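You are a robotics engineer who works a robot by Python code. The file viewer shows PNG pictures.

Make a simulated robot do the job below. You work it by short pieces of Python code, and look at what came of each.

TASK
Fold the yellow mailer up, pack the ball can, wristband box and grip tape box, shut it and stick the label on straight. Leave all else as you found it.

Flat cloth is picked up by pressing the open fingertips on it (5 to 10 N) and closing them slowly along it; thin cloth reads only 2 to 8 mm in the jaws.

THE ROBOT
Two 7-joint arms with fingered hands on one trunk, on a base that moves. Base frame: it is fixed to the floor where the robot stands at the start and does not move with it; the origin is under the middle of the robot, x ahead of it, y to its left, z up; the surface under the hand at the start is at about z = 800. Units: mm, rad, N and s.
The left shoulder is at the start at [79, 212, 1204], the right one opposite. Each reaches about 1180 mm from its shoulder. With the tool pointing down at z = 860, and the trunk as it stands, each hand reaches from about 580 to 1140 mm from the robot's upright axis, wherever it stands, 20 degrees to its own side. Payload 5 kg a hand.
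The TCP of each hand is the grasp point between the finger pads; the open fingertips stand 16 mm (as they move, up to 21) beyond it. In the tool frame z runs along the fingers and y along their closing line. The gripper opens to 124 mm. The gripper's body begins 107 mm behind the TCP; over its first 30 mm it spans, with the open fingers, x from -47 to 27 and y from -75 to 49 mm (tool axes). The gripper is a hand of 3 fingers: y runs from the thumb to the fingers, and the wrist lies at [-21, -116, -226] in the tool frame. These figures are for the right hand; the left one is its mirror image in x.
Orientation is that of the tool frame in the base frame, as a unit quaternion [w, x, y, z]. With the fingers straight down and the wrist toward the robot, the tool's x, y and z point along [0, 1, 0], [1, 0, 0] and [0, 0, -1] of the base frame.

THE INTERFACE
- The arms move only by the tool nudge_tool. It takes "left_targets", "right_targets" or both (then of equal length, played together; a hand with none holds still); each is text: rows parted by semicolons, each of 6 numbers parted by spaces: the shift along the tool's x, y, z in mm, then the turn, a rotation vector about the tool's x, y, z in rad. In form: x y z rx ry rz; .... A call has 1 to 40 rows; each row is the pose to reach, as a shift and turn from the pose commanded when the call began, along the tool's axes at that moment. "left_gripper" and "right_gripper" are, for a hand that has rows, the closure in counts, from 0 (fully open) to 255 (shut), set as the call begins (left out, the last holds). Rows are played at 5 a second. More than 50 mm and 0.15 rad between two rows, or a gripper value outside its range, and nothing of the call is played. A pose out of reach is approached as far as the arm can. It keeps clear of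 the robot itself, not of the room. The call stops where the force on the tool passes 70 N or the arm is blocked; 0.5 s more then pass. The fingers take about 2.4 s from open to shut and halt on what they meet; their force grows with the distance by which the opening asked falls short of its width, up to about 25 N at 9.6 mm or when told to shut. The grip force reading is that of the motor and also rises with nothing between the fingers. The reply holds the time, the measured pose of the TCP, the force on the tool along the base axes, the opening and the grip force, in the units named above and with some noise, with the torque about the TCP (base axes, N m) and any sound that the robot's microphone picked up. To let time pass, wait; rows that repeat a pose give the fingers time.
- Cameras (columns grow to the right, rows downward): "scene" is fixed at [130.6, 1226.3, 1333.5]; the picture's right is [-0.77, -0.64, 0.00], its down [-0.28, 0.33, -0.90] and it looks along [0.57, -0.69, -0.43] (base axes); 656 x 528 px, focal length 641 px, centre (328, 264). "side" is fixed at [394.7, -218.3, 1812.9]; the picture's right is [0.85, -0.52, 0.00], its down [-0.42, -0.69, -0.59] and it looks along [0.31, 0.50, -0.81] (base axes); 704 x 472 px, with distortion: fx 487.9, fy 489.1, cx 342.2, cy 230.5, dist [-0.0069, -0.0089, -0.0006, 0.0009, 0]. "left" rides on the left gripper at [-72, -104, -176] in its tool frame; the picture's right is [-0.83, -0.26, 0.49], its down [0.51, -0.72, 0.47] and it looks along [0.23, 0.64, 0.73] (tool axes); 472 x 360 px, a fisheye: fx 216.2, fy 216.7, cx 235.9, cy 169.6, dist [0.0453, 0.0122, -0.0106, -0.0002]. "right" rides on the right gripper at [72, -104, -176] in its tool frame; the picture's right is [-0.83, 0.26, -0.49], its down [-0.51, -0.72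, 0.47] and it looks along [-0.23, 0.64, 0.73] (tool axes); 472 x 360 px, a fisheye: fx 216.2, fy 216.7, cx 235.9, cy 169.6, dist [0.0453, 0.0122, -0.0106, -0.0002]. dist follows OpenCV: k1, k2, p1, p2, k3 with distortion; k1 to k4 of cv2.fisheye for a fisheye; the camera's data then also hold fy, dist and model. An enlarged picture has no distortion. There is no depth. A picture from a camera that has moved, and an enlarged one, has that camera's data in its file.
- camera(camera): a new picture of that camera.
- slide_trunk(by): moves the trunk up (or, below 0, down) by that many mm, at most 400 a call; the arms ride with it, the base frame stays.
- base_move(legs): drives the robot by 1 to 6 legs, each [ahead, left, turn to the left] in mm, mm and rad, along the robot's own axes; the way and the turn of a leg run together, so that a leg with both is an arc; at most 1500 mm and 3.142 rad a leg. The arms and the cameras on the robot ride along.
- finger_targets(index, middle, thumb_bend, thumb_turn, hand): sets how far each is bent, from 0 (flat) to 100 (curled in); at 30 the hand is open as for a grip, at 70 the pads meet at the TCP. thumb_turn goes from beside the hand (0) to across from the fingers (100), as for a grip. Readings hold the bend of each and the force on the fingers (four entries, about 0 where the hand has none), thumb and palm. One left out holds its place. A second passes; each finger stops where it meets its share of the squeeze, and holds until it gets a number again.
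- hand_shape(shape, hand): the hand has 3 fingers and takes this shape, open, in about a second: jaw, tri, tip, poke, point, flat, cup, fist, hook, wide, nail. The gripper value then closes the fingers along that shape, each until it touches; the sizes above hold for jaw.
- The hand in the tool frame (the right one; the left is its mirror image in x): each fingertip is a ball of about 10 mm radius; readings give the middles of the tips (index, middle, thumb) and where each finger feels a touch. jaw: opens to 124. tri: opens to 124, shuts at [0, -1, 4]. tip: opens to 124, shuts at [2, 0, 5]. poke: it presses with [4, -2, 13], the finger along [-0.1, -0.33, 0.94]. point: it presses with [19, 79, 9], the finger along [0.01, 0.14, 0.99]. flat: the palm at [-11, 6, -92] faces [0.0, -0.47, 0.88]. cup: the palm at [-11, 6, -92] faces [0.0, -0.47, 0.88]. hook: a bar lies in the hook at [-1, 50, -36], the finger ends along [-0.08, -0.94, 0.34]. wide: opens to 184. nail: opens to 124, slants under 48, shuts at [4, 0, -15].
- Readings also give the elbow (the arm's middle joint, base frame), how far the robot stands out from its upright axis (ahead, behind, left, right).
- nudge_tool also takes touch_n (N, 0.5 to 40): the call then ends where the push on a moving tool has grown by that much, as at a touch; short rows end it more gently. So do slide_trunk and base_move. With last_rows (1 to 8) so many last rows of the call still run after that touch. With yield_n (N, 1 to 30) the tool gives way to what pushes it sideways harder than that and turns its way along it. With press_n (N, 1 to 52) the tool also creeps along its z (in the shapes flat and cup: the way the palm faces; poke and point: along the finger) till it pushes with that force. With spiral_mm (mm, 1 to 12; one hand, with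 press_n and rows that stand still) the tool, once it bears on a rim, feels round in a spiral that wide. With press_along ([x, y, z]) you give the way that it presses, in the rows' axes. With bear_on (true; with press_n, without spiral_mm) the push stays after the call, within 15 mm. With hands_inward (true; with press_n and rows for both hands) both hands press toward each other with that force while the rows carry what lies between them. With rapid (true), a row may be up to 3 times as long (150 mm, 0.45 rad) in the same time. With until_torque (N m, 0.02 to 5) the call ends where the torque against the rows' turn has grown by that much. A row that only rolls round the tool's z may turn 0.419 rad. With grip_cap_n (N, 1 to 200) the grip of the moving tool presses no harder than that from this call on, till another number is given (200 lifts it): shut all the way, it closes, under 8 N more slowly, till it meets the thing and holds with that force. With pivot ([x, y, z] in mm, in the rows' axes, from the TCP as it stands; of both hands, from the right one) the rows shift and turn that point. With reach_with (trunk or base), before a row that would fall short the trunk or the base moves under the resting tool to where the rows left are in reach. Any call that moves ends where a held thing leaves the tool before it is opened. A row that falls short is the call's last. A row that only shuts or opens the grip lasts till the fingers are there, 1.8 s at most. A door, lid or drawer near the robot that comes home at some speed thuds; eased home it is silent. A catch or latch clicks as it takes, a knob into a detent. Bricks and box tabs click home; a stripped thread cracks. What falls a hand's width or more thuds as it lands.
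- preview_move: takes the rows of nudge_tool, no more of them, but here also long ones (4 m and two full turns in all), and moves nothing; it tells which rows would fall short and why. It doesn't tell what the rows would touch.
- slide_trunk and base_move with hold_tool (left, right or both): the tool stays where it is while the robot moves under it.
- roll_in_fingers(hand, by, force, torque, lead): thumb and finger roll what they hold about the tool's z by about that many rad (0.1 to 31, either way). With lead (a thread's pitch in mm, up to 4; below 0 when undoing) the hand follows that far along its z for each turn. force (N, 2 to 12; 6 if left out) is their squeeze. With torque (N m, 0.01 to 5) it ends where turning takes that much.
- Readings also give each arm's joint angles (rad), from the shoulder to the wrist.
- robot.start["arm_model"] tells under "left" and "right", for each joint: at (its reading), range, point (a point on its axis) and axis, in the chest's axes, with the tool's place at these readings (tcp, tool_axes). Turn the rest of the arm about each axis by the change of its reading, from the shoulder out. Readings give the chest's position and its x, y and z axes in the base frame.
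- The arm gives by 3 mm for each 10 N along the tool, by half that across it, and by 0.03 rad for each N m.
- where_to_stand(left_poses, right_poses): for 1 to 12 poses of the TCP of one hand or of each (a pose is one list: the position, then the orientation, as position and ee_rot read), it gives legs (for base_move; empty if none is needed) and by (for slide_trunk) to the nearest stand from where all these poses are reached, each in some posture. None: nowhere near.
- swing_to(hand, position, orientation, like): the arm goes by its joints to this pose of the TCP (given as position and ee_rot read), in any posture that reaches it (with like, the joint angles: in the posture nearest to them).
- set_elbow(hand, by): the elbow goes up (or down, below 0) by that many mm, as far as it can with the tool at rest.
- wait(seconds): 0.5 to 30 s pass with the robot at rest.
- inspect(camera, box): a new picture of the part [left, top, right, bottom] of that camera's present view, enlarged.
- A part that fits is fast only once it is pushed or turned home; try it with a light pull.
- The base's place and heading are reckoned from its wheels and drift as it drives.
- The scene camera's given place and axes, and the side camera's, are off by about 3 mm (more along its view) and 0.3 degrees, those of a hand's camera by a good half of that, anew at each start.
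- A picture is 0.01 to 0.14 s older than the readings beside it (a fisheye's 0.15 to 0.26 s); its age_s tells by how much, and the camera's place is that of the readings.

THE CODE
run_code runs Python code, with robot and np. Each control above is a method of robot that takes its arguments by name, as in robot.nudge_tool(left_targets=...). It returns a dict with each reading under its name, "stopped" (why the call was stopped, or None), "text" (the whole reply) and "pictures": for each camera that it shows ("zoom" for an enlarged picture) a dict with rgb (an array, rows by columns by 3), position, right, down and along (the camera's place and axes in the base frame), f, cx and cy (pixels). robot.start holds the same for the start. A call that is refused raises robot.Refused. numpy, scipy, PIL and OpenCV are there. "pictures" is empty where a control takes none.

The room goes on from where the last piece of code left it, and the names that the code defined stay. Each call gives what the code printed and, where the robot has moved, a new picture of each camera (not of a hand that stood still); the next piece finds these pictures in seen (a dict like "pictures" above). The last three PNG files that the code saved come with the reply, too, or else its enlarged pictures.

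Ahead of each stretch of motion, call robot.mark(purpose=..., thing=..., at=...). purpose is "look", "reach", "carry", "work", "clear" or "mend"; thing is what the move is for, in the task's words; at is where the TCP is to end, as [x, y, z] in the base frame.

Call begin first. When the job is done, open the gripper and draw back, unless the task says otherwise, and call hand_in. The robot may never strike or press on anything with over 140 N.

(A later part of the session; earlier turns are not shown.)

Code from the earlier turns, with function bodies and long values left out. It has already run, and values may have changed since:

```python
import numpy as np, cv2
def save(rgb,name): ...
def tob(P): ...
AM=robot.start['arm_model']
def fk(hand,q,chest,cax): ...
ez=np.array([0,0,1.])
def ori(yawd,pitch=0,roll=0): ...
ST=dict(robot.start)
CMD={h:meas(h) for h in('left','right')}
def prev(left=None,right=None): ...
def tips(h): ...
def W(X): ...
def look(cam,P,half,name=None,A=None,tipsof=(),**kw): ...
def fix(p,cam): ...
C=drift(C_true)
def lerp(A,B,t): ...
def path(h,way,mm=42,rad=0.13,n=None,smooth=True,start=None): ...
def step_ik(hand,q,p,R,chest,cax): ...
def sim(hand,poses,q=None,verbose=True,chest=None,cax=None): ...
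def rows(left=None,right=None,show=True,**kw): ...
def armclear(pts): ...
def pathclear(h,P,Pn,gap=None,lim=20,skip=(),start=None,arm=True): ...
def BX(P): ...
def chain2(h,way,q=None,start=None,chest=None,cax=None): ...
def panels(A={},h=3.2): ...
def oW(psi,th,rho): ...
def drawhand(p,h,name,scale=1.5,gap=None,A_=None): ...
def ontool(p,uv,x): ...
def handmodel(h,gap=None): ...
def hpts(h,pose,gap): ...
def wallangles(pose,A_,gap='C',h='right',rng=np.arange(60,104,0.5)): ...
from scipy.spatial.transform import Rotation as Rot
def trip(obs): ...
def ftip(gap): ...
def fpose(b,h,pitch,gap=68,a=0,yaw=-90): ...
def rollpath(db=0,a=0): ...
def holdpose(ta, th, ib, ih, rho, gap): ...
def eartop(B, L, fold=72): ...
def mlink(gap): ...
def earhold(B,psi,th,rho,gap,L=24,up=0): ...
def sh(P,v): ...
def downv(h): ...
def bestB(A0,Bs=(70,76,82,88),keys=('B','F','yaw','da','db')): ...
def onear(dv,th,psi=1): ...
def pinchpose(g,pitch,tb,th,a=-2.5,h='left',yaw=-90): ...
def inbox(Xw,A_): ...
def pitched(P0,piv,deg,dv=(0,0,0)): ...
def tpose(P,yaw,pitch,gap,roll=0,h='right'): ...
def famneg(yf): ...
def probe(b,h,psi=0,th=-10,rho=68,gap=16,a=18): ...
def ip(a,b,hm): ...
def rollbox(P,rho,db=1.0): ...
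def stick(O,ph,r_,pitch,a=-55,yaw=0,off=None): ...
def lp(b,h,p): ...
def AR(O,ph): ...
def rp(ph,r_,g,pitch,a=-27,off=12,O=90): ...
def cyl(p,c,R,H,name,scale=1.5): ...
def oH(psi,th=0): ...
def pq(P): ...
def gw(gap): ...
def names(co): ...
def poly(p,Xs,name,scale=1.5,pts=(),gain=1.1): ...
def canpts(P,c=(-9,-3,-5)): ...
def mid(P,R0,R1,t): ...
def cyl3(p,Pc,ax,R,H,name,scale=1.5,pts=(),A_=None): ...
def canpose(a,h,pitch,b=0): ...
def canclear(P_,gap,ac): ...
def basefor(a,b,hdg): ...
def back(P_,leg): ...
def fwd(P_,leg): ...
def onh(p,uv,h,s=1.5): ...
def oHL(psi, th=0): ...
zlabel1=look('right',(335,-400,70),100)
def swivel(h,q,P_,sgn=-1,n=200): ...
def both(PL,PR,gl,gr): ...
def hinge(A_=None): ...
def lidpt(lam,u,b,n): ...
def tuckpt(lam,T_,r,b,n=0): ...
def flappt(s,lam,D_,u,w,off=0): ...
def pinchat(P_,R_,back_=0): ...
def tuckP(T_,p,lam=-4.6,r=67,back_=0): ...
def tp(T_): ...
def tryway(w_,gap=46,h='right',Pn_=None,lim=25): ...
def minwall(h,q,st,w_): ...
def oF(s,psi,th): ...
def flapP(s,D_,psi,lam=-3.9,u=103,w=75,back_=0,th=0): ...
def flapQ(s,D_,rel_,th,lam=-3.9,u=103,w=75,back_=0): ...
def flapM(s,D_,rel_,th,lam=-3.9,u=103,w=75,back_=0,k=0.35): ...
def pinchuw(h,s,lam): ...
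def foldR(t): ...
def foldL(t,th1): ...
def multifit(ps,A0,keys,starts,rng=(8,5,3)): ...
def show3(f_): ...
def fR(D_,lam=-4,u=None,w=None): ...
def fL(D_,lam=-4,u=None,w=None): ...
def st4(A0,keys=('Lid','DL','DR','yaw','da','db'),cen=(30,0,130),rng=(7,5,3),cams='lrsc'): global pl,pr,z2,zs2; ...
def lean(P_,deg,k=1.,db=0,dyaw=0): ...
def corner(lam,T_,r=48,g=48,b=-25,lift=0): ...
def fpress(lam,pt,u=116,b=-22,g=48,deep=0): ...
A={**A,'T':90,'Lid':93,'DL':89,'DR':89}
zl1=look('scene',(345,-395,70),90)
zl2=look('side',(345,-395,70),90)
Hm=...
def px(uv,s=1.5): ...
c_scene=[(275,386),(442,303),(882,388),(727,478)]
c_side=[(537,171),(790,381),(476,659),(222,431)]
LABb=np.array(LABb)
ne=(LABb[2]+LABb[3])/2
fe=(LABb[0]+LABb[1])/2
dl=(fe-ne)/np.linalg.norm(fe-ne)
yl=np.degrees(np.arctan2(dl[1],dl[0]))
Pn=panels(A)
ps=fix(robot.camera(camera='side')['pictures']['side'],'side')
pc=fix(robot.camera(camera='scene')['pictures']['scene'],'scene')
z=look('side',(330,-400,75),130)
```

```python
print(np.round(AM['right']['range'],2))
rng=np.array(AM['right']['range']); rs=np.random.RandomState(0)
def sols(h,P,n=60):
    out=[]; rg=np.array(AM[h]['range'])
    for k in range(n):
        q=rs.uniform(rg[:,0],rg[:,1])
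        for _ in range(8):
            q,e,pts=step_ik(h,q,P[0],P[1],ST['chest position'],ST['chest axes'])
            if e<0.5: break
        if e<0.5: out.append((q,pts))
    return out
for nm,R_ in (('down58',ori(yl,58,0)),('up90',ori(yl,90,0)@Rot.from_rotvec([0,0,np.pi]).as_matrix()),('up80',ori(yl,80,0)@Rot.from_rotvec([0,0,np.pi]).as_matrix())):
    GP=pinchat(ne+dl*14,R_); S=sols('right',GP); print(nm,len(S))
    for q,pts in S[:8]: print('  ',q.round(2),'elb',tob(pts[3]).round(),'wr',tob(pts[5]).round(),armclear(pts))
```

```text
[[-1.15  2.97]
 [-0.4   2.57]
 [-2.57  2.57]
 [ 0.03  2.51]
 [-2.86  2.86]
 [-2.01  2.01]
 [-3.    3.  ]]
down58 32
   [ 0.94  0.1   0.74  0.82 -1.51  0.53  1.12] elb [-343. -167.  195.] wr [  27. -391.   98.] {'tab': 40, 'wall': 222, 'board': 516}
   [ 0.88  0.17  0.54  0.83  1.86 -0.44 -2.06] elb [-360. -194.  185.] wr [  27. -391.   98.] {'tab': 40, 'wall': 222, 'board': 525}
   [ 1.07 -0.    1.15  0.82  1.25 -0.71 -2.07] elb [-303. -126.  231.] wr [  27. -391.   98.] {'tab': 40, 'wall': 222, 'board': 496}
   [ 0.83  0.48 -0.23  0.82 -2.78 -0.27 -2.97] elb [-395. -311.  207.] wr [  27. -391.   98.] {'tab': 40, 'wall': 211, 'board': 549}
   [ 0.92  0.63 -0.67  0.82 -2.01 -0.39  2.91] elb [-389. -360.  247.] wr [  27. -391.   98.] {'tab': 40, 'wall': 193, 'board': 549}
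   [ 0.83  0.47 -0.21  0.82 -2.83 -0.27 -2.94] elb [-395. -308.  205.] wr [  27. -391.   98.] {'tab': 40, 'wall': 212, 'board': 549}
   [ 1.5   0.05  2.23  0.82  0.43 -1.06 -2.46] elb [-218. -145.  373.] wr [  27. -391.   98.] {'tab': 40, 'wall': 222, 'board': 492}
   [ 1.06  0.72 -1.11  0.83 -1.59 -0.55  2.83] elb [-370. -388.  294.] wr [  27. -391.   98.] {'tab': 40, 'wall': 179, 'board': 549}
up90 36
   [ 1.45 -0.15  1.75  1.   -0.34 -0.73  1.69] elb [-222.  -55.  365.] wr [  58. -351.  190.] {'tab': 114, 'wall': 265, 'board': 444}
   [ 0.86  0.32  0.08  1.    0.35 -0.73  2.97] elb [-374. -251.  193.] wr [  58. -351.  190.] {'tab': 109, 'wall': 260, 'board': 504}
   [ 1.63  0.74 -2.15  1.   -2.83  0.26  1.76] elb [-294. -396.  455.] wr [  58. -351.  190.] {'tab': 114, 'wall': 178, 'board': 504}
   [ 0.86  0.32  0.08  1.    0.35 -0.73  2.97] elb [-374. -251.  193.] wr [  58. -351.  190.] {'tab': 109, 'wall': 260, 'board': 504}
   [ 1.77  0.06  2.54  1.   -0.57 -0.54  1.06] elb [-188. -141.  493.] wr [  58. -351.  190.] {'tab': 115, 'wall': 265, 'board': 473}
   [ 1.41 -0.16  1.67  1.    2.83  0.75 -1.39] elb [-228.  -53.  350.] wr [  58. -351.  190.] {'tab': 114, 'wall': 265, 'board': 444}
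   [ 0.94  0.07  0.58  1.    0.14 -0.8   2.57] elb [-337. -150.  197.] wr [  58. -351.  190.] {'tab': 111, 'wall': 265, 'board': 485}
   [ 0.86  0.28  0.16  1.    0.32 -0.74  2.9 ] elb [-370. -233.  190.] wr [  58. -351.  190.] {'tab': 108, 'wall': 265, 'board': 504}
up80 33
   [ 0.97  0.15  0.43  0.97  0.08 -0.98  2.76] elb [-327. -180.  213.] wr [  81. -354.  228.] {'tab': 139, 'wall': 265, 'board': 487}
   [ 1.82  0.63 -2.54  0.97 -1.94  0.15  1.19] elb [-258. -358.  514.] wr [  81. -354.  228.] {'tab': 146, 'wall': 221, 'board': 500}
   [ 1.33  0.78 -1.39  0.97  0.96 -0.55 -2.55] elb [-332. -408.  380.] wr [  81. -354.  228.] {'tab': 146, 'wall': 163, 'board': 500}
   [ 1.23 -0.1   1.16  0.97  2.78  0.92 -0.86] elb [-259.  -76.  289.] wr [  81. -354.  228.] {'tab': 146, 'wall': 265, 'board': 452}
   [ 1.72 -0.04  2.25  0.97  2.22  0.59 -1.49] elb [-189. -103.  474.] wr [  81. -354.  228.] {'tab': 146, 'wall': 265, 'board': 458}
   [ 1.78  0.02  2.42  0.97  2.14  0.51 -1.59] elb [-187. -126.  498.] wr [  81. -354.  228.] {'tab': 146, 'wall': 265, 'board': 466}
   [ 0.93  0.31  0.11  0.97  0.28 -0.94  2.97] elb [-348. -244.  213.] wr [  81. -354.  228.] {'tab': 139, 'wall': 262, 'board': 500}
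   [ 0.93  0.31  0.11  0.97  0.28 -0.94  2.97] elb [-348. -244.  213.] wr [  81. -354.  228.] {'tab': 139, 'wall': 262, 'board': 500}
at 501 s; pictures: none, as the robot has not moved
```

```python
def oU(yaw,pitch,roll=0): return ori(yaw,pitch,0)@Rot.from_rotvec([0,0,np.pi+np.radians(roll)]).as_matrix()
P_,r_,N_=handmodel('right',30)
for n in sorted(set(N_)):
    k=N_==n; print(n,(P_[k]-r_[k,None]).min(0).round(),(P_[k]+r_[k,None]).max(0).round())
print(ST['right_fingertips'])
GP=pinchat(ne+dl*13,oU(yl,88)); pre=sh(GP,W(-dl*55)-W(np.zeros(3)))
q0=np.array(ST['right_joint angles'])
S=sols('right',pre,150)
S.sort(key=lambda s:np.abs(s[0]-q0)@np.array([2,2,2,2,1,1,.6]))
for q,pts in S[:8]: print('  ',q.round(2),'elb',tob(pts[3]).round(),'wr',tob(pts[5]).round(),armclear(pts))
q1=S[0][0]
for t in np.linspace(0,1,9):
    p,R_,pts,_=fk('right',q0+(q1-q0)*t,ST['chest position'],ST['chest axes'])
    print(round(t,2),tob(p).round(),'z',(tob(C+R_[:,2])).round(2),'y',(tob(C+R_[:,1])).round(2),'elb',tob(pts[3]).round())
print(np.degrees(Rot.from_matrix(CMD['right'][1].T@pre[1]).as_rotvec()))
```

```text
cam [   2. -130. -202.] [  92.  -77. -166.]
flange [ -76. -171. -281.] [  34.  -24. -116.]
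index [  -1.   15. -111.] [27. 53. 14.]
middle [ -27.   15. -111.] [-1. 69. 14.]
palmA [ -24.  -69. -164.] [ 30.  46. -86.]
palmB [ -42.  -67. -162.] [  2.  53. -84.]
thumb [ -13.  -62. -128.] [ 28. -15.  14.]
[[9.9, 33.3, 5.2], [-15.0, 34.0, 4.3], [-0.2, -35.5, 4.2]]
   [ 0.74  0.59 -0.3   1.23  0.46 -0.74 -2.89] elb [-437. -356.  207.] wr [   6. -346.  197.] {'tab': 120, 'wall': 204, 'board': 522}
   [ 0.81  0.71 -0.53  1.23  0.5  -0.68 -2.7 ] elb [-432. -395.  243.] wr [   6. -346.  197.] {'tab': 120, 'wall': 165, 'board': 522}
   [ 0.72  0.29  0.17  1.23  0.31 -0.87  2.97] elb [-422. -240.  154.] wr [   6. -346.  197.] {'tab': 96, 'wall': 261, 'board': 522}
   [ 0.72  0.29  0.17  1.23  0.31 -0.87  2.97] elb [-422. -240.  154.] wr [   6. -346.  197.] {'tab': 96, 'wall': 261, 'board': 522}
   [ 0.72  0.29  0.17  1.23  0.31 -0.87  2.97] elb [-422. -240.  154.] wr [   6. -346.  197.] {'tab': 96, 'wall': 261, 'board': 522}
   [ 0.72  0.29  0.17  1.23  0.31 -0.87  2.97] elb [-422. -240.  154.] wr [   6. -346.  197.] {'tab': 96, 'wall': 261, 'board': 522}
   [ 0.72  0.29  0.17  1.23  0.31 -0.87  2.97] elb [-422. -240.  154.] wr [   6. -346.  197.] {'tab': 96, 'wall': 261, 'board': 522}
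   [ 0.72  0.29  0.17  1.23  0.31 -0.87  2.97] elb [-422. -239.  154.] wr [   6. -346.  197.] {'tab': 96, 'wall': 261, 'board': 522}
0.0 [ -36. -111.  185.] z [ 0.33 -0.05 -0.94] y [ 0.93 -0.17  0.34] elb [-520. -375.  177.]
0.12 [  -4. -150.  156.] z [ 0.3  -0.3  -0.91] y [0.95 0.17 0.25] elb [-509. -372.  180.]
0.25 [  29. -192.  135.] z [ 0.33 -0.5  -0.8 ] y [0.88 0.46 0.07] elb [-498. -370.  183.]
0.38 [  65. -235.  120.] z [ 0.43 -0.63 -0.65] y [ 0.73  0.66 -0.16] elb [-488. -368.  186.]
0.5 [ 103. -275.  109.] z [ 0.56 -0.68 -0.47] y [ 0.54  0.74 -0.41] elb [-478. -365.  189.]
0.62 [ 140. -311.  101.] z [ 0.72 -0.63 -0.31] y [ 0.33  0.69 -0.64] elb [-467. -363.  193.]
0.75 [ 174. -342.   94.] z [ 0.85 -0.5  -0.17] y [ 0.15  0.53 -0.83] elb [-457. -361.  197.]
0.88 [ 202. -368.   85.] z [ 0.95 -0.31 -0.08] y [ 0.02  0.29 -0.96] elb [-447. -358.  202.]
1.0 [ 224. -389.   74.] z [ 0.99 -0.1  -0.03] y [-0.03  0.   -1.  ] elb [-437. -356.  207.]
[  5.36500037  99.20229583 147.07345178]
at 501 s; pictures: none, as the robot has not moved
```

```python
def fam(P):
    S=[s for s in sols('right',P,200) if s[0][5]<0 and abs(s[0][2])<1.7]
    S.sort(key=lambda s:s[0][2]); last=-9
    for q,pts in S:
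        if q[2]-last>0.22: print('  ',q.round(2),'elb',tob(pts[3]).round(),'wr',tob(pts[5]).round(),armclear(pts)); last=q[2]
print('grasp'); fam(pinchat(ne+dl*13,oU(yl,81)))
print('lid'); fam(pinchat((-43,-20,122),oU(0,77)))
print(tob(np.array(ST['chest position'])))
for pt in (88,84,81,78):
    GP=pinchat(ne+dl*13,oU(yl,pt)); Pm=BX(GP[0]+P_@GP[1].T); print(pt,(Pm[:,2]-r_).min().round(1))
```

```text
grasp
   [ 1.43  0.79 -1.61  0.98  0.99 -0.47 -2.42] elb [-322. -411.  407.] wr [  77. -353.  225.] {'tab': 143, 'wall': 161, 'board': 501}
   [ 1.29  0.78 -1.3   0.98  0.9  -0.56 -2.55] elb [-339. -408.  367.] wr [  77. -353.  225.] {'tab': 143, 'wall': 162, 'board': 501}
   [ 1.17  0.75 -1.05  0.98  0.83 -0.63 -2.67] elb [-350. -398.  334.] wr [  77. -353.  225.] {'tab': 143, 'wall': 171, 'board': 501}
   [ 1.08  0.7  -0.82  0.98  0.75 -0.7  -2.77] elb [-357. -383.  304.] wr [  77. -353.  225.] {'tab': 143, 'wall': 185, 'board': 501}
   [ 1.    0.63 -0.59  0.98  0.65 -0.76 -2.89] elb [-363. -360.  274.] wr [  77. -353.  225.] {'tab': 143, 'wall': 207, 'board': 501}
   [ 0.92  0.31  0.11  0.98  0.29 -0.93  2.97] elb [-352. -245.  209.] wr [  77. -353.  225.] {'tab': 136, 'wall': 262, 'board': 501}
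   [ 0.98  0.11  0.51  0.98  0.05 -0.96  2.7 ] elb [-324. -165.  213.] wr [  77. -353.  225.] {'tab': 137, 'wall': 265, 'board': 484}
   [ 1.12 -0.05  0.92  0.98 -0.2  -0.95  2.42] elb [-285.  -99.  251.] wr [  77. -353.  225.] {'tab': 143, 'wall': 265, 'board': 463}
   [ 1.35 -0.14  1.43  0.98 -0.48 -0.86  2.1 ] elb [-237.  -60.  330.] wr [  77. -353.  225.] {'tab': 143, 'wall': 265, 'board': 445}
lid
   [ 1.05  0.8  -1.3   2.14  0.28 -1.4  -1.8 ] elb [-393. -415.  301.] wr [-241.    1.  287.] {'tab': 205, 'wall': 150, 'board': 457}
   [ 0.86  0.74 -1.08  2.14  0.23 -1.44 -1.95] elb [-429. -398.  249.] wr [-241.    1.  287.] {'tab': 205, 'wall': 162, 'board': 457}
   [ 0.67  0.64 -0.85  2.14  0.17 -1.48 -2.14] elb [-473. -364.  191.] wr [-241.    1.  287.] {'tab': 205, 'wall': 192, 'board': 457}
   [ 0.46  0.43 -0.56  2.14  0.05 -1.51 -2.43] elb [-537. -283.  119.] wr [-241.    1.  287.] {'tab': 204, 'wall': 266, 'board': 457}
   [ 0.3   0.08 -0.28  2.14 -0.12 -1.5  -2.84] elb [-605. -131.   71.] wr [-241.    1.  287.] {'tab': 205, 'wall': 411, 'board': 457}
   [ 0.24 -0.36 -0.    2.14 -0.29 -1.4   2.97] elb [-637.   63.   97.] wr [-241.    1.  287.] {'tab': 205, 'wall': 432, 'board': 457}
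[-688.08116855  107.47614045  551.        ]
88 7.1
84 10.3
81 12.9
78 15.6
at 501 s; pictures: none, as the robot has not moved
```

```python
pt=82
GP=pinchat(ne+dl*13,oU(yl,pt)); dlw=W(dl)-W(np.zeros(3)); pre=sh(GP,-dlw*50+ez*3)
S=[s for s in sols('right',pre,200) if s[0][5]<0 and s[0][6]<0 and abs(s[0][2]+0.9)<0.25]
q1=S[0][0]; print(q1.round(2))
ts=np.linspace(0,1,13)[1:-1]
p0,R0,_,_=fk('right',q0,ST['chest position'],ST['chest axes']); d0=CMD['right'][0]-p0
way=[]
for t in ts:
    p,R_,pts,_=fk('right',q0+(q1-q0)*t,ST['chest position'],ST['chest axes']); way.append((p+d0*(1-t)+ez*20*np.sin(np.pi*t),R_))
way.append(pre)
PR=path('right',way,mm=42,rad=.135,smooth=False); print(len(PR))
print(prev(right=PR)['text'])
for P in PR[::3]+[PR[-1]]:
    Pm=BX(P[0]+P_@P[1].T)
    dbox=np.linalg.norm(np.maximum(np.abs(Pm-[0,0,50])-[88,135,52],0),axis=1)-r_
    print(tob(P[0]).round(),'tab',(Pm[:,2]-r_).min().round(),'box',dbox.min().round())
sim('right',PR)
print(prev(right=PR+path('right',[GP],start=pre,mm=20))['text'])
```

```text
[ 1.02  0.83 -0.92  1.21  0.68 -0.69 -2.55]
24
every row is in reach
right fingertips at the last pose, as now bent (base frame): [[881.0, 29.0, 844.0], [876.0, 53.0, 843.0], [888.0, 39.0, 911.0]]
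[ -27. -115.  176.] tab 154.0 box 52.0
[  -2. -133.  150.] tab 131.0 box 30.0
[  27. -158.  129.] tab 111.0 box 10.0
[  61. -189.  113.] tab 89.0 box 2.0
[  98. -224.  100.] tab 70.0 box 7.0
[ 138. -264.   89.] tab 53.0 box 23.0
[ 176. -307.   81.] tab 37.0 box 80.0
[ 210. -355.   77.] tab 20.0 box 152.0
[ 229. -390.   77.] tab 15.0 box 191.0
right q [ 1.36  0.91 -1.53  1.21  0.76 -0.53 -2.23] err 0.0 elbow [-366. -452.  403.] wrist [  25. -348.  223.] {'tab': 142, 'wall': 112, 'board': 422}
every row is in reach
right fingertips at the last pose, as now bent (base frame): [[930.0, 36.0, 841.0], [926.0, 60.0, 840.0], [938.0, 46.0, 909.0]]
at 501 s; pictures: scene, side
```

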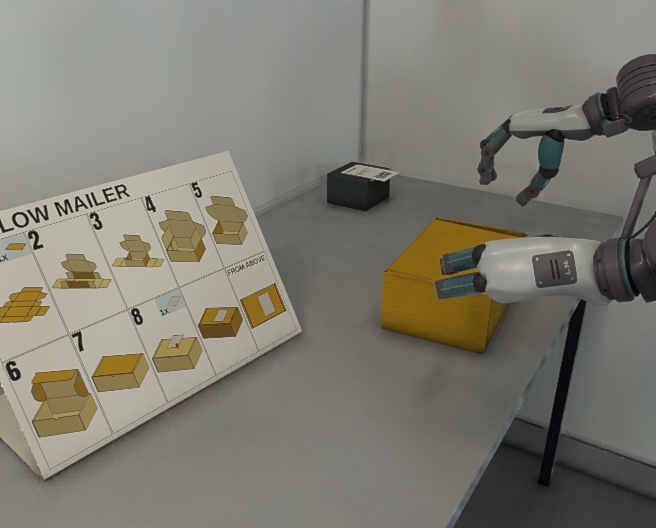

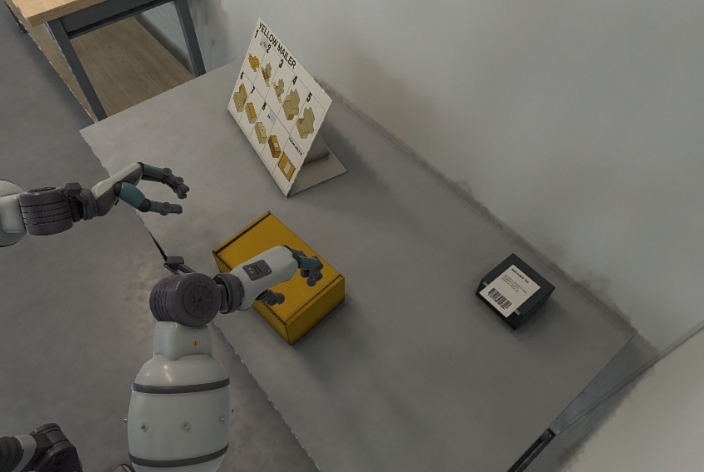

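```python
pre=sh(GP,-dlw*50+ez*8)
way=[]
for t in ts:
    p,R_,pts,_=fk('right',q0+(q1-q0)*t,ST['chest position'],ST['chest axes']); way.append((p+d0*(1-t)+ez*(62*np.sin(np.pi*t)+5*t),R_))
way.append(pre)
PR=path('right',way,mm=42,rad=.135,smooth=False); print(len(PR))
t_=prev(right=PR)['text']; print(t_)
mb=999;mt=999
for P in PR:
    Pm=BX(P[0]+P_@P[1].T)
    mb=min(mb,(np.linalg.norm(np.maximum(np.abs(Pm-[0,0,50])-[88,135,52],0),axis=1)-r_).min()); mt=min(mt,(Pm[:,2]-r_).min())
q,w=sim('right',PR); print(mb,mt)
if t_.startswith('every row') and mb>30 and w['wall']>80:
    robot.mark(purpose='reach',thing='label',at=GP[0].round().tolist())
    r=rows(right=PR,right_gripper=gw(30))
    print(np.round(ST['right_joint angles'],2),tob(ST['right_elbow']).round() if 'right_elbow' in ST else None)
```

```text
24
every row is in reach
right fingertips at the last pose, as now bent (base frame): [[881.0, 29.0, 849.0], [876.0, 53.0, 848.0], [888.0, 39.0, 916.0]]
right q [ 1.33  0.91 -1.46  1.21  0.76 -0.55 -2.27] err 0.0 elbow [-371. -453.  396.] wrist [  25. -348.  228.] {'tab': 147, 'wall': 105, 'board': 432}
35.674159134250594 19.529716461399516
t 505.9 stopped: None ["right joints allow a turn about the tool's z of: [0.698, -2.967]", 'stops so far: 1']
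  l tcp [-70.  232.9 183.9] F [ 0.  -0.4 -0.1] gap 32.4 ff [0.1, 0.0, 0.0, 0.0, 0.1, 0.0] elb [-577.  640.  201.] 
     tips [[-46.4, 244.1, 189.2], [-53.7, 252.2, 166.5], [-87.0, 212.8, 182.5]]
  r tcp [ 228.8 -391.6   81.4] F [ 0.2 -0.4  1.2] gap 28.8 ff [0.0, 0.0, 0.1, 0.0, 0.0, 0.0] elb [-371. -452.  395.] 
     tips [[229.3, -400.9, 55.5], [231.5, -376.4, 55.8], [236.2, -391.9, 106.8]]
[ 1.31  0.92 -1.44  1.21  0.77 -0.55 -2.29] [-371. -452.  395.]
at 506 s; pictures: scene, right, side
```

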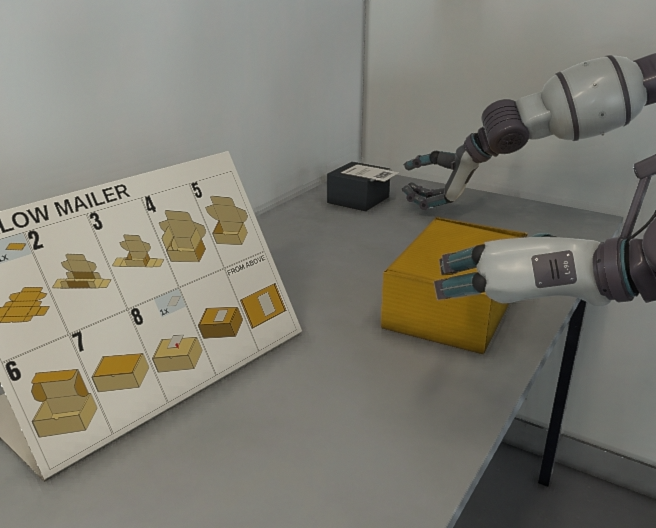

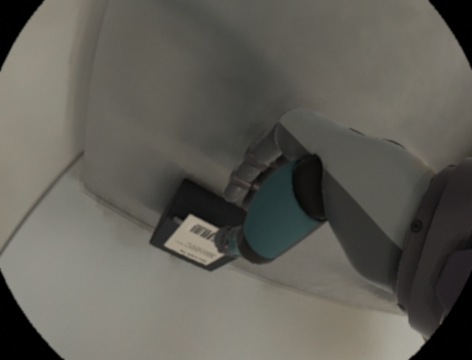

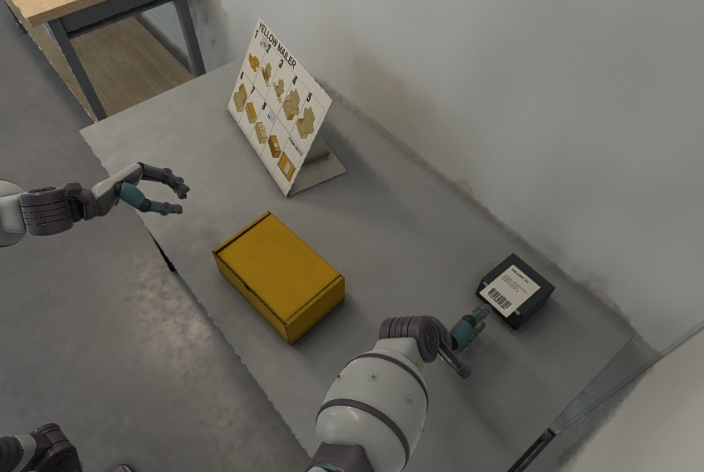

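```python
LB4=np.array(LABb)
zs=look('side',(280,-394,75),110); poly(zs,[LB4],'a.png',pts=tips('right'))
zc=look('scene',(260,-394,75),130); poly(zc,[LB4],'b.png',pts=tips('right'),gain=1.3)
zr=look('right',(300,-394,75),100); poly(zr,[LB4],'c.png',pts=tips('right'),gain=1.3,scale=1.5)
```

```text
at 506 s; pictures: a.png, b.png, c.png
```

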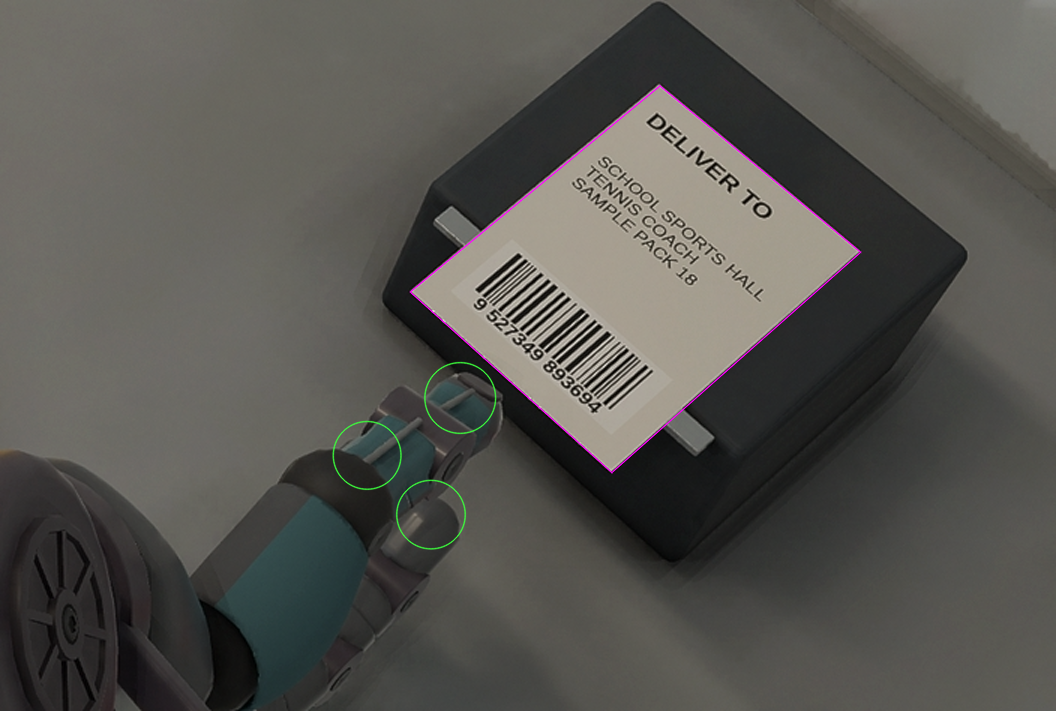

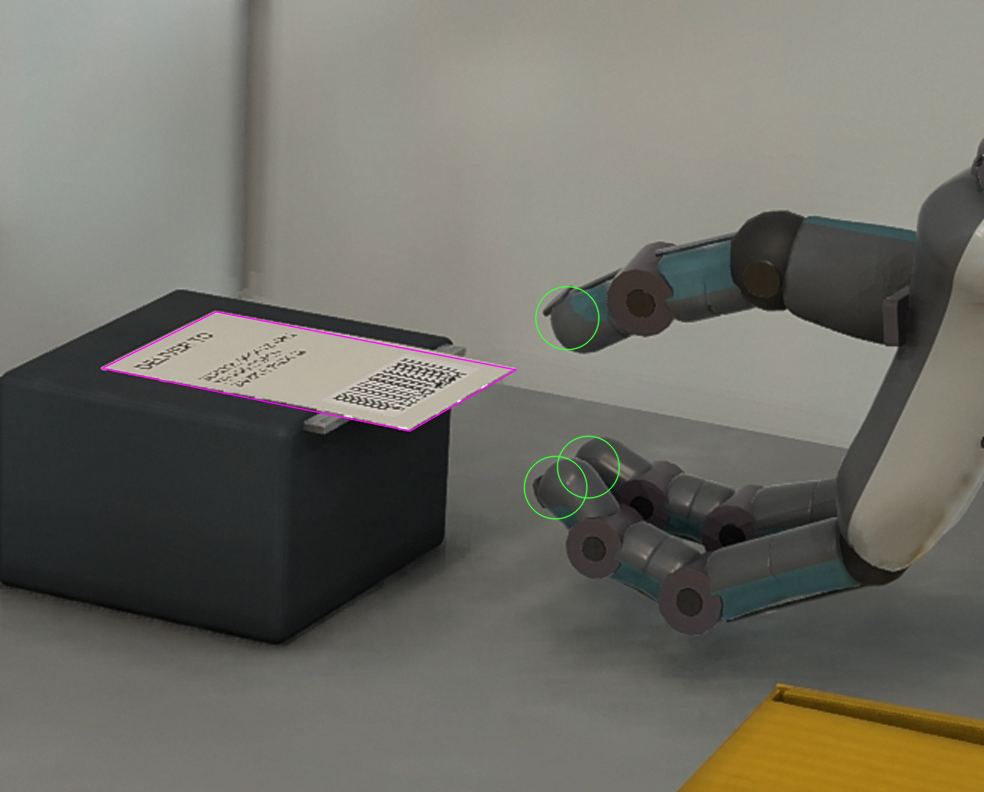

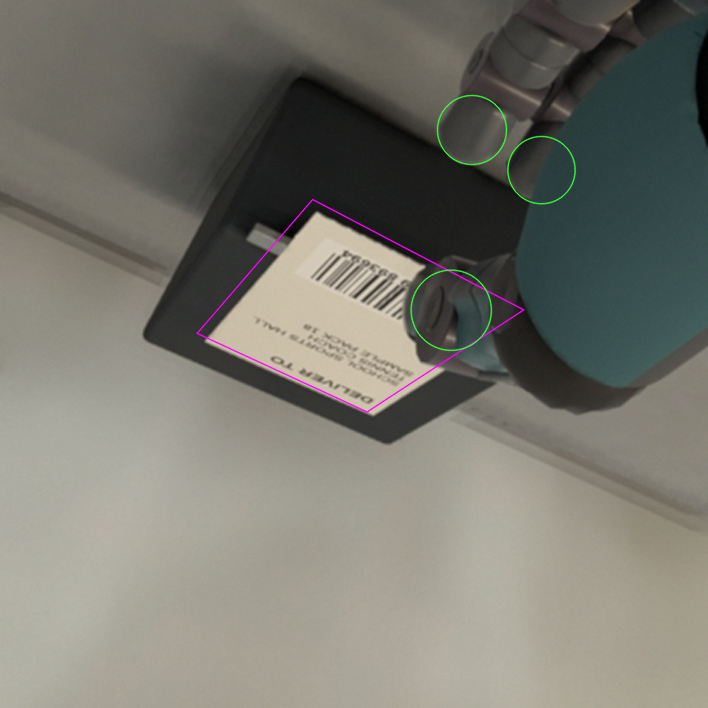

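```python
for uv,i in (((317,211),2),((205.5,342),1),((373,415),0)):
    print(onh(zr,uv,LB4[i,2]).round(1), (onh(zr,uv,LB4[i,2])-LB4[i]).round(1))
T3=tips('right')
for i,(u1,u2) in {2:((468,407),(578,321)),0:((430,526),(602,467))}.items():
    X=trip([(zs,px(u1)),(zc,px(u2))]); print(i,tob(X).round(1),(tob(X)-tob(T3[i])).round(1))
X=trip([(zs,px((698,455))),(zc,px((466,353)))]); print('bar right front',tob(X).round(1))
print(onh(zs,(434,220),73).round(1),onh(zs,(698,451),73).round(1))
print(tob(trip([(zs,px((383,300))),(zc,px((283,642)))])).round(1))
```

```text
[ 271.6 -428.9   74. ] [4.7 3.1 0. ]
[ 385.  -438.5   75.1] [4.6 4.7 0. ]
[ 388.5 -364.4   75.4] [0.9 3.2 0. ]
2 [ 234.7 -395.4  105.7] [-1.5 -3.5 -1.2]
0 [ 225.6 -403.1   55.5] [-3.7 -2.2 -0. ]
bar right front [ 290.1 -446.5   72.3]
[ 300.1 -346.5   73. ] [ 290.9 -445.8   73. ]
[ 308.8 -339.5    2.6]
at 506 s; pictures: none, as the robot has not moved
```

```python
off=np.array([3.5,3,0.3])
GP=pinchat(ne+off+dl*13.5,oU(yl,pt))
robot.mark(purpose='reach',thing='label',at=GP[0].round().tolist())
PR=[lerp(CMD['right'],sh(GP,-dlw*28+ez*2),1),sh(GP,-dlw*10),sh(GP,-dlw*3),GP]
r=rows(right=PR)
if not r['stopped'] and np.linalg.norm(ST['right_force'])<4:
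    r=rows(right=[GP]*6,right_gripper=255,grip_cap_n=10)
    print(r['text'])
zc=look('scene',(290,-394,75),110); poly(zc,[LB4],'b.png',pts=tips('right'),gain=1.3)
zs=look('side',(300,-394,75),100); poly(zs,[LB4],'a.png',pts=tips('right'))
```

```text
t 507.3 stopped: None ["right joints allow a turn about the tool's z of: [0.524, -2.443]", 'stops so far: 1']
  l tcp [-70.2 232.9 184. ] F [-0.8  0.1  0.1] gap 32.4 ff [0.0, 0.0, 0.0, 0.0, 0.0, 0.0] elb [-577.  640.  201.] 
     tips [[-46.6, 244.2, 189.3], [-53.9, 252.3, 166.6], [-87.2, 212.8, 182.6]]
  r tcp [ 281.8 -393.9   76.8] F [-0.5 -0.1 -0.6] gap 28.8 ff [0.0, 0.0, 0.0, 0.0, 0.0, 0.1] elb [-329. -409.  387.] 
     tips [[282.3, -403.3, 50.9], [284.4, -378.8, 51.2], [289.2, -394.3, 102.2]]
t 509.4 stopped: None ["right joints allow a turn about the tool's z of: [0.524, -2.443]", 'stops so far: 1']
  l tcp [-70.1 232.8 183.9] F [-0.6 -0.4  0.4] gap 32.4 ff [0.0, 0.0, 0.1, 0.0, 0.1, 0.1] elb [-577.  640.  201.] 
     tips [[-46.5, 244.0, 189.2], [-53.8, 252.1, 166.5], [-87.1, 212.7, 182.5]]
  r tcp [ 282.1 -394.2   76.5] F [ 2.  -1.1 -0.3] gap 0.0 ff [5.6, 2.0, 0.0, 0.0, 8.0, 0.0] elb [-325. -410.  385.] 
     tips [[285.0, -402.4, 69.5], [285.9, -378.4, 68.6], [287.0, -394.4, 86.0]]
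clock: 509.4
left_position: [445.0, 576.4, 983.9]
left_ee_rot: [0.48, 0.245, 0.83, -0.143]
left_force: [-0.5, -0.5, 0.4]
left_mean force: [-0.04, 0.21, 0.07]
left_ft_torque: [-0.02, -0.02, 0.02]
left_finger_gap: 32.4
left_gripper_force: 0.0
left_shape: wide
left_bend: [60.0, 60.0, 60.0, 100.0]
left_finger forces: [0.0, 0.0, 0.1, 0.0, 0.1, 0.1]
left_fingertips: [[-8.7, 24.8, 4.4], [16.4, 25.2, 6.3], [-0.1, -26.2, 3.1]]
left_joint angles: [0.468, 0.764, -0.688, 2.251, -0.159, -1.045, 2.224]
left_elbow: [-142.3, 855.7, 1001.0]
right_position: [932.2, 47.4, 876.5]
right_ee_rot: [-0.494, 0.569, -0.497, 0.43]
right_force: [2.2, -0.6, -0.3]
right_mean force: [0.57, -0.07, -0.06]
right_ft_torque: [-0.01, 0.01, -0.05]
right_finger_gap: 0.0
right_gripper_force: 9.8
right_shape: wide
right_bend: [70.0, 71.0, 70.0, 100.0]
right_finger forces: [5.6, 2.0, 0.0, 0.0, 8.0, 0.0]
right_fingertips: [[7.9, 6.4, 4.6], [-16.1, 7.5, 3.3], [-0.3, -10.1, 3.5]]
right_touch: [[8.0, -0.7, 4.0], [-14.5, -1.2, 2.7], [0.2, -1.7, 3.4]]
right_joint angles: [1.361, 0.785, -1.466, 0.972, 0.939, -0.496, -2.475]
right_elbow: [345.0, -107.6, 1184.8]
right joints allow a turn about the tool's z of: [0.524, -2.443]
trunk travel left (down, up): [-529.0, 35.0]
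robot x, y, heading: [-140.6, 307.8, 0.261]
stands out: [990.0, 260.0, 619.0, 625.0]
chest position: [-127.4, 311.8, 1351.2]
chest axes: [[0.9361, 0.2464, -0.2508], [-0.2545, 0.9671, 0.0001], [0.2426, 0.0638, 0.968]]
stops so far: 1
at 509 s; pictures: scene, right, side, b.png, a.png
```

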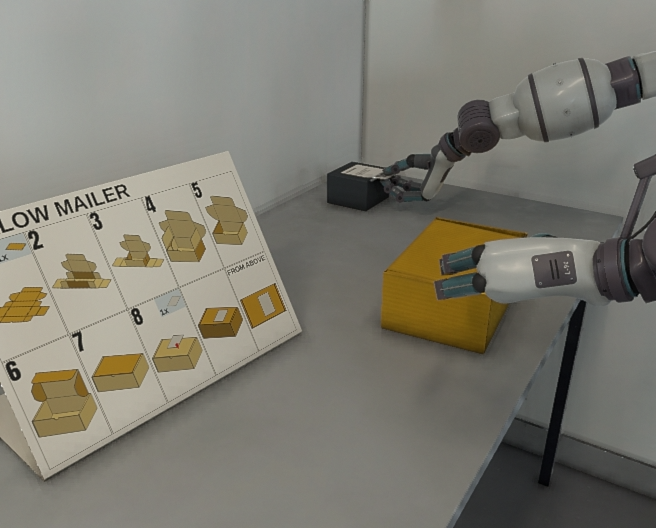

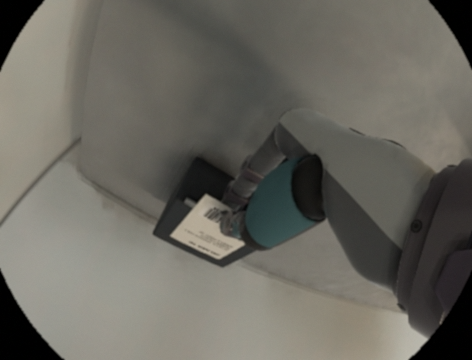

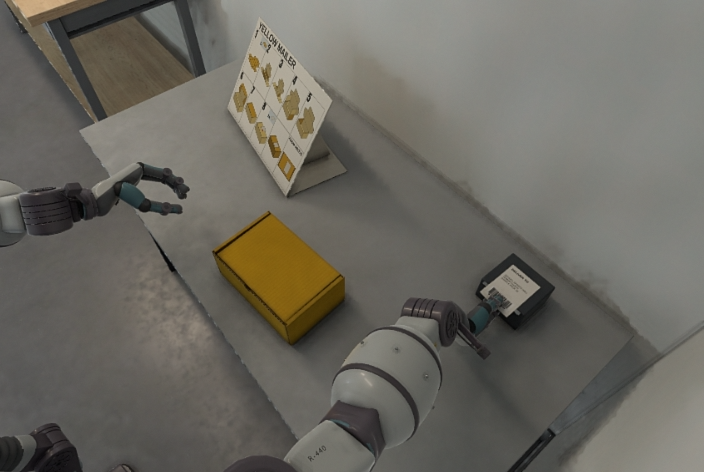

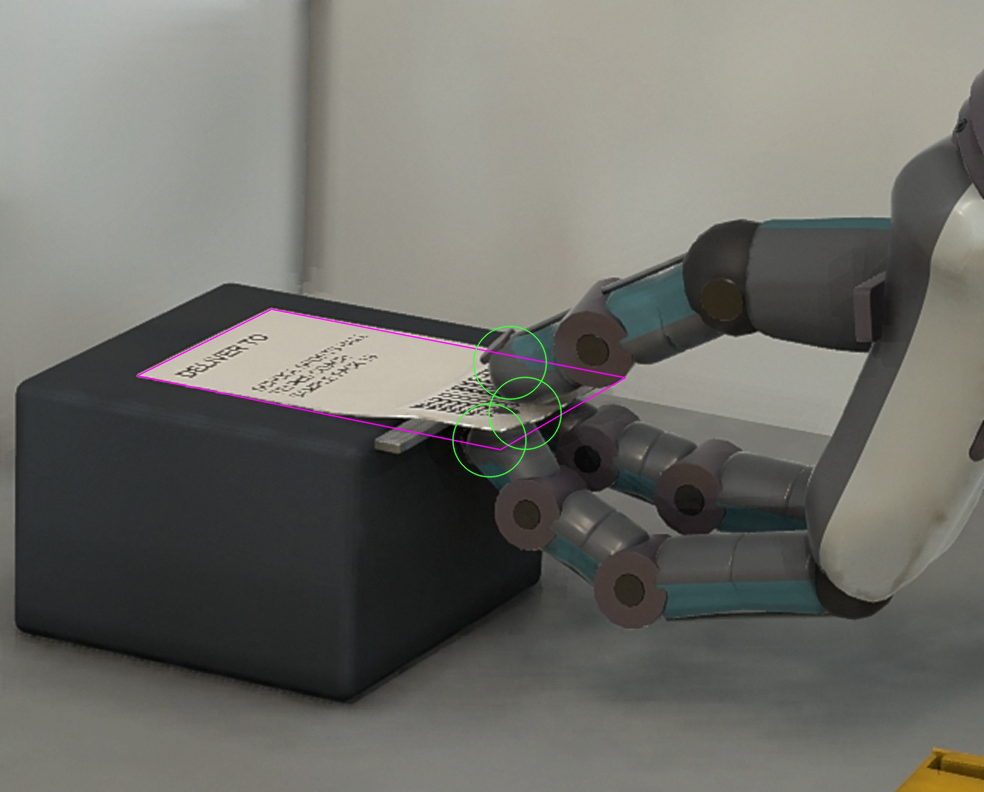

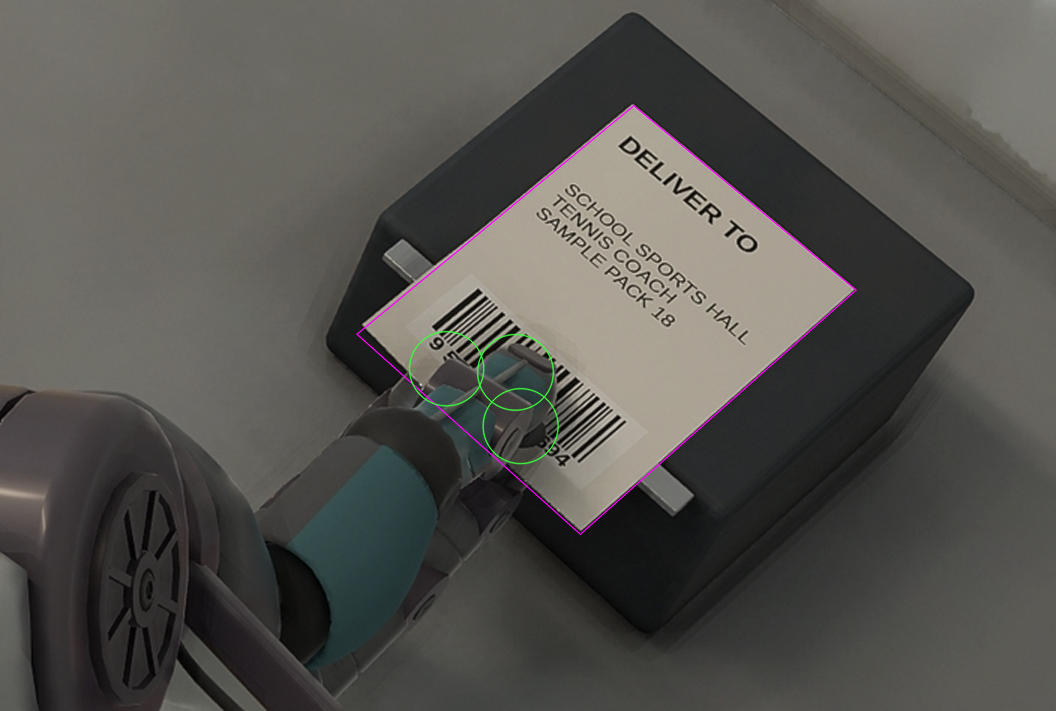

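```python
G0=CMD['right']
def peel(th): # pinch on an arc about the far edge
    L=97; t=np.radians(th); return (G0[0]+dlw*L*(1-np.cos(t))+ez*L*np.sin(t), oU(yl,pt-th*0.35))
robot.mark(purpose='work',thing='label',at=peel(24)[0].round().tolist())
r=rows(right=[peel(t) for t in (3,6,10,14,19,24)],touch_n=8)
print(ST['right_force'],ST['right_finger forces'],ST.get('heard'))
zc=look('scene',(310,-394,95),110); poly(zc,[LB4],'b.png',pts=tips('right'),gain=1.3)
zs=look('side',(310,-394,85),100); poly(zs,[LB4],'a.png',pts=tips('right'))
```

```text
t 511.6 stopped: None ["right joints allow a turn about the tool's z of: [5.585, -2.793]", 'stops so far: 1']
  l tcp [-70.3 232.9 183.8] F [-0.9 -0.2  1.2] gap 32.4 ff [0.1, 0.0, 0.0, 0.0, 0.0, 0.0] elb [-577.  640.  201.] 
     tips [[-46.7, 244.2, 189.0], [-54.0, 252.2, 166.3], [-87.3, 212.9, 182.5]]
  r tcp [ 290.9 -394.1  113.3] F [ 1.1 -0.3 -0.1] gap 0.0 ff [5.8, 2.7, 0.0, 0.0, 8.4, 0.0] elb [-307. -403.  420.] 
     tips [[292.7, -402.3, 105.9], [293.5, -378.2, 105.1], [297.1, -394.4, 122.0]]
[1.1, 0.0, -0.1] [5.8, 2.7, 0.0, 0.0, 8.4, 0.0] click, click
at 512 s; pictures: scene, right, side, b.png, a.png
```

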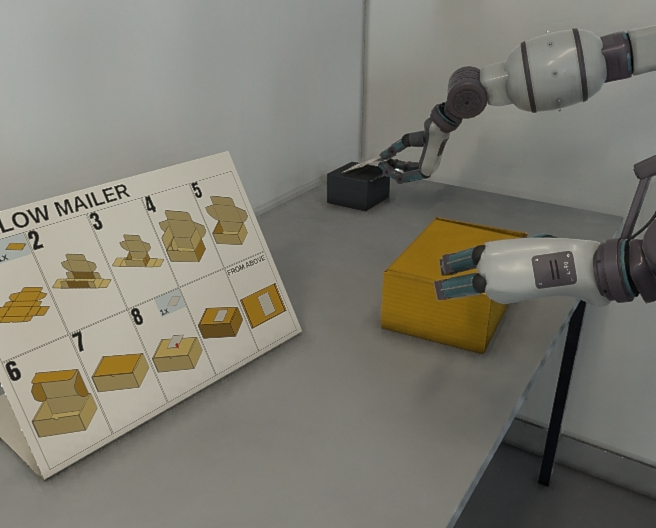

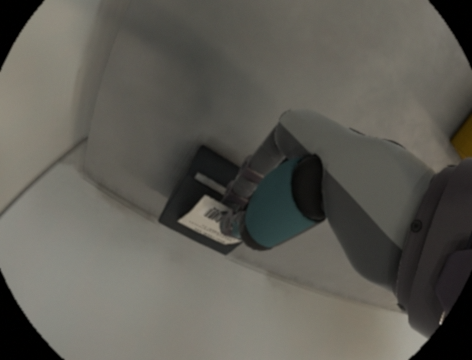

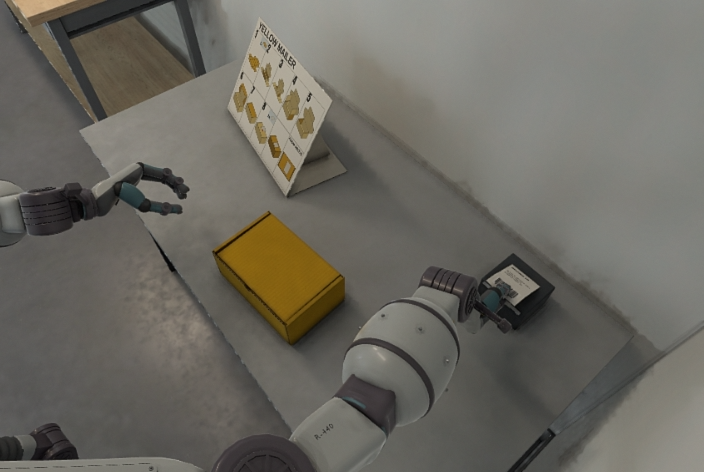

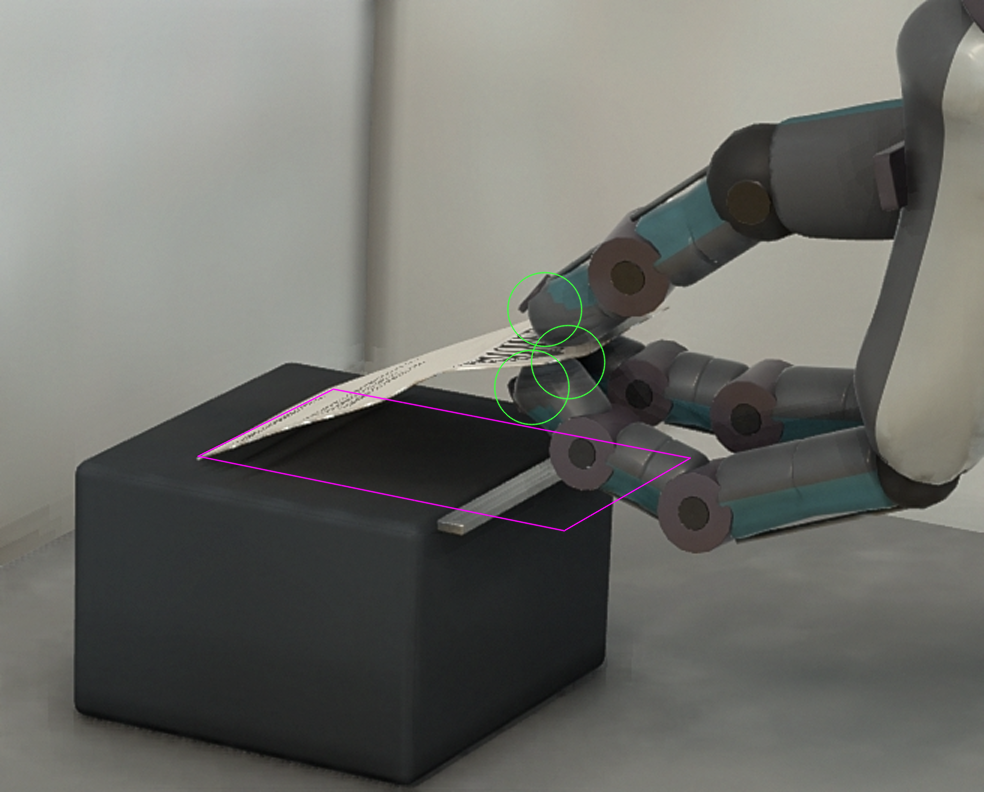

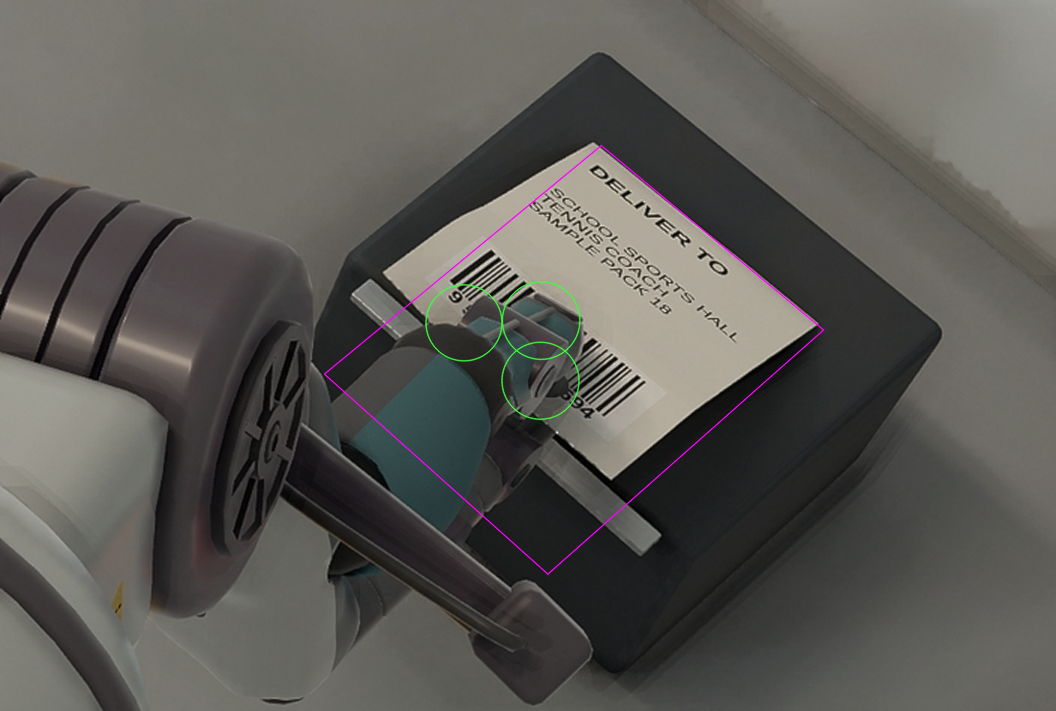

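```python
LIDm=np.array([[87,117,102],[87,-117,102],[-72,-117,95.5],[-72,117,95.5]],float)
zs0=look('side',(0,0,80),150); poly(zs0,[LIDm],'a.png',gain=1.4)
zc0=look('scene',(0,0,80),150); poly(zc0,[LIDm],'b.png',gain=1.4)
G1=CMD['right']
up=[(G1[0]+dlw*d+ez*h,oU(yl,p_)) for d,h,p_ in ((3,8,73.6),(6,20,74),(6,36,74.5),(2,54,75),(-5,70,75))]
robot.mark(purpose='carry',thing='label',at=up[-1][0].round().tolist())
r=rows(right=up)
zc=look('scene',(320,-394,140),110); poly(zc,[LB4],'c.png',pts=tips('right'),gain=1.3)
```

```text
t 513.7 stopped: None ["right joints allow a turn about the tool's z of: [5.585, -2.618]", 'stops so far: 1']
  l tcp [-70.1 232.9 184. ] F [-0.3  1.   1. ] gap 32.4 ff [0.0, 0.0, 0.1, 0.1, 0.0, 0.0] elb [-577.  640.  201.] 
     tips [[-46.5, 244.1, 189.3], [-53.8, 252.2, 166.6], [-87.1, 212.8, 182.6]]
  r tcp [ 286.6 -394.4  185.4] F [-0.  -0.2 -0.3] gap 0.0 ff [5.9, 2.3, 0.0, 0.0, 8.0, 0.0] elb [-324. -429.  446.] 
     tips [[288.6, -402.5, 178.0], [290.8, -378.3, 177.4], [292.7, -394.6, 194.2]]
at 514 s; pictures: scene, right, side, a.png, b.png, c.png
```

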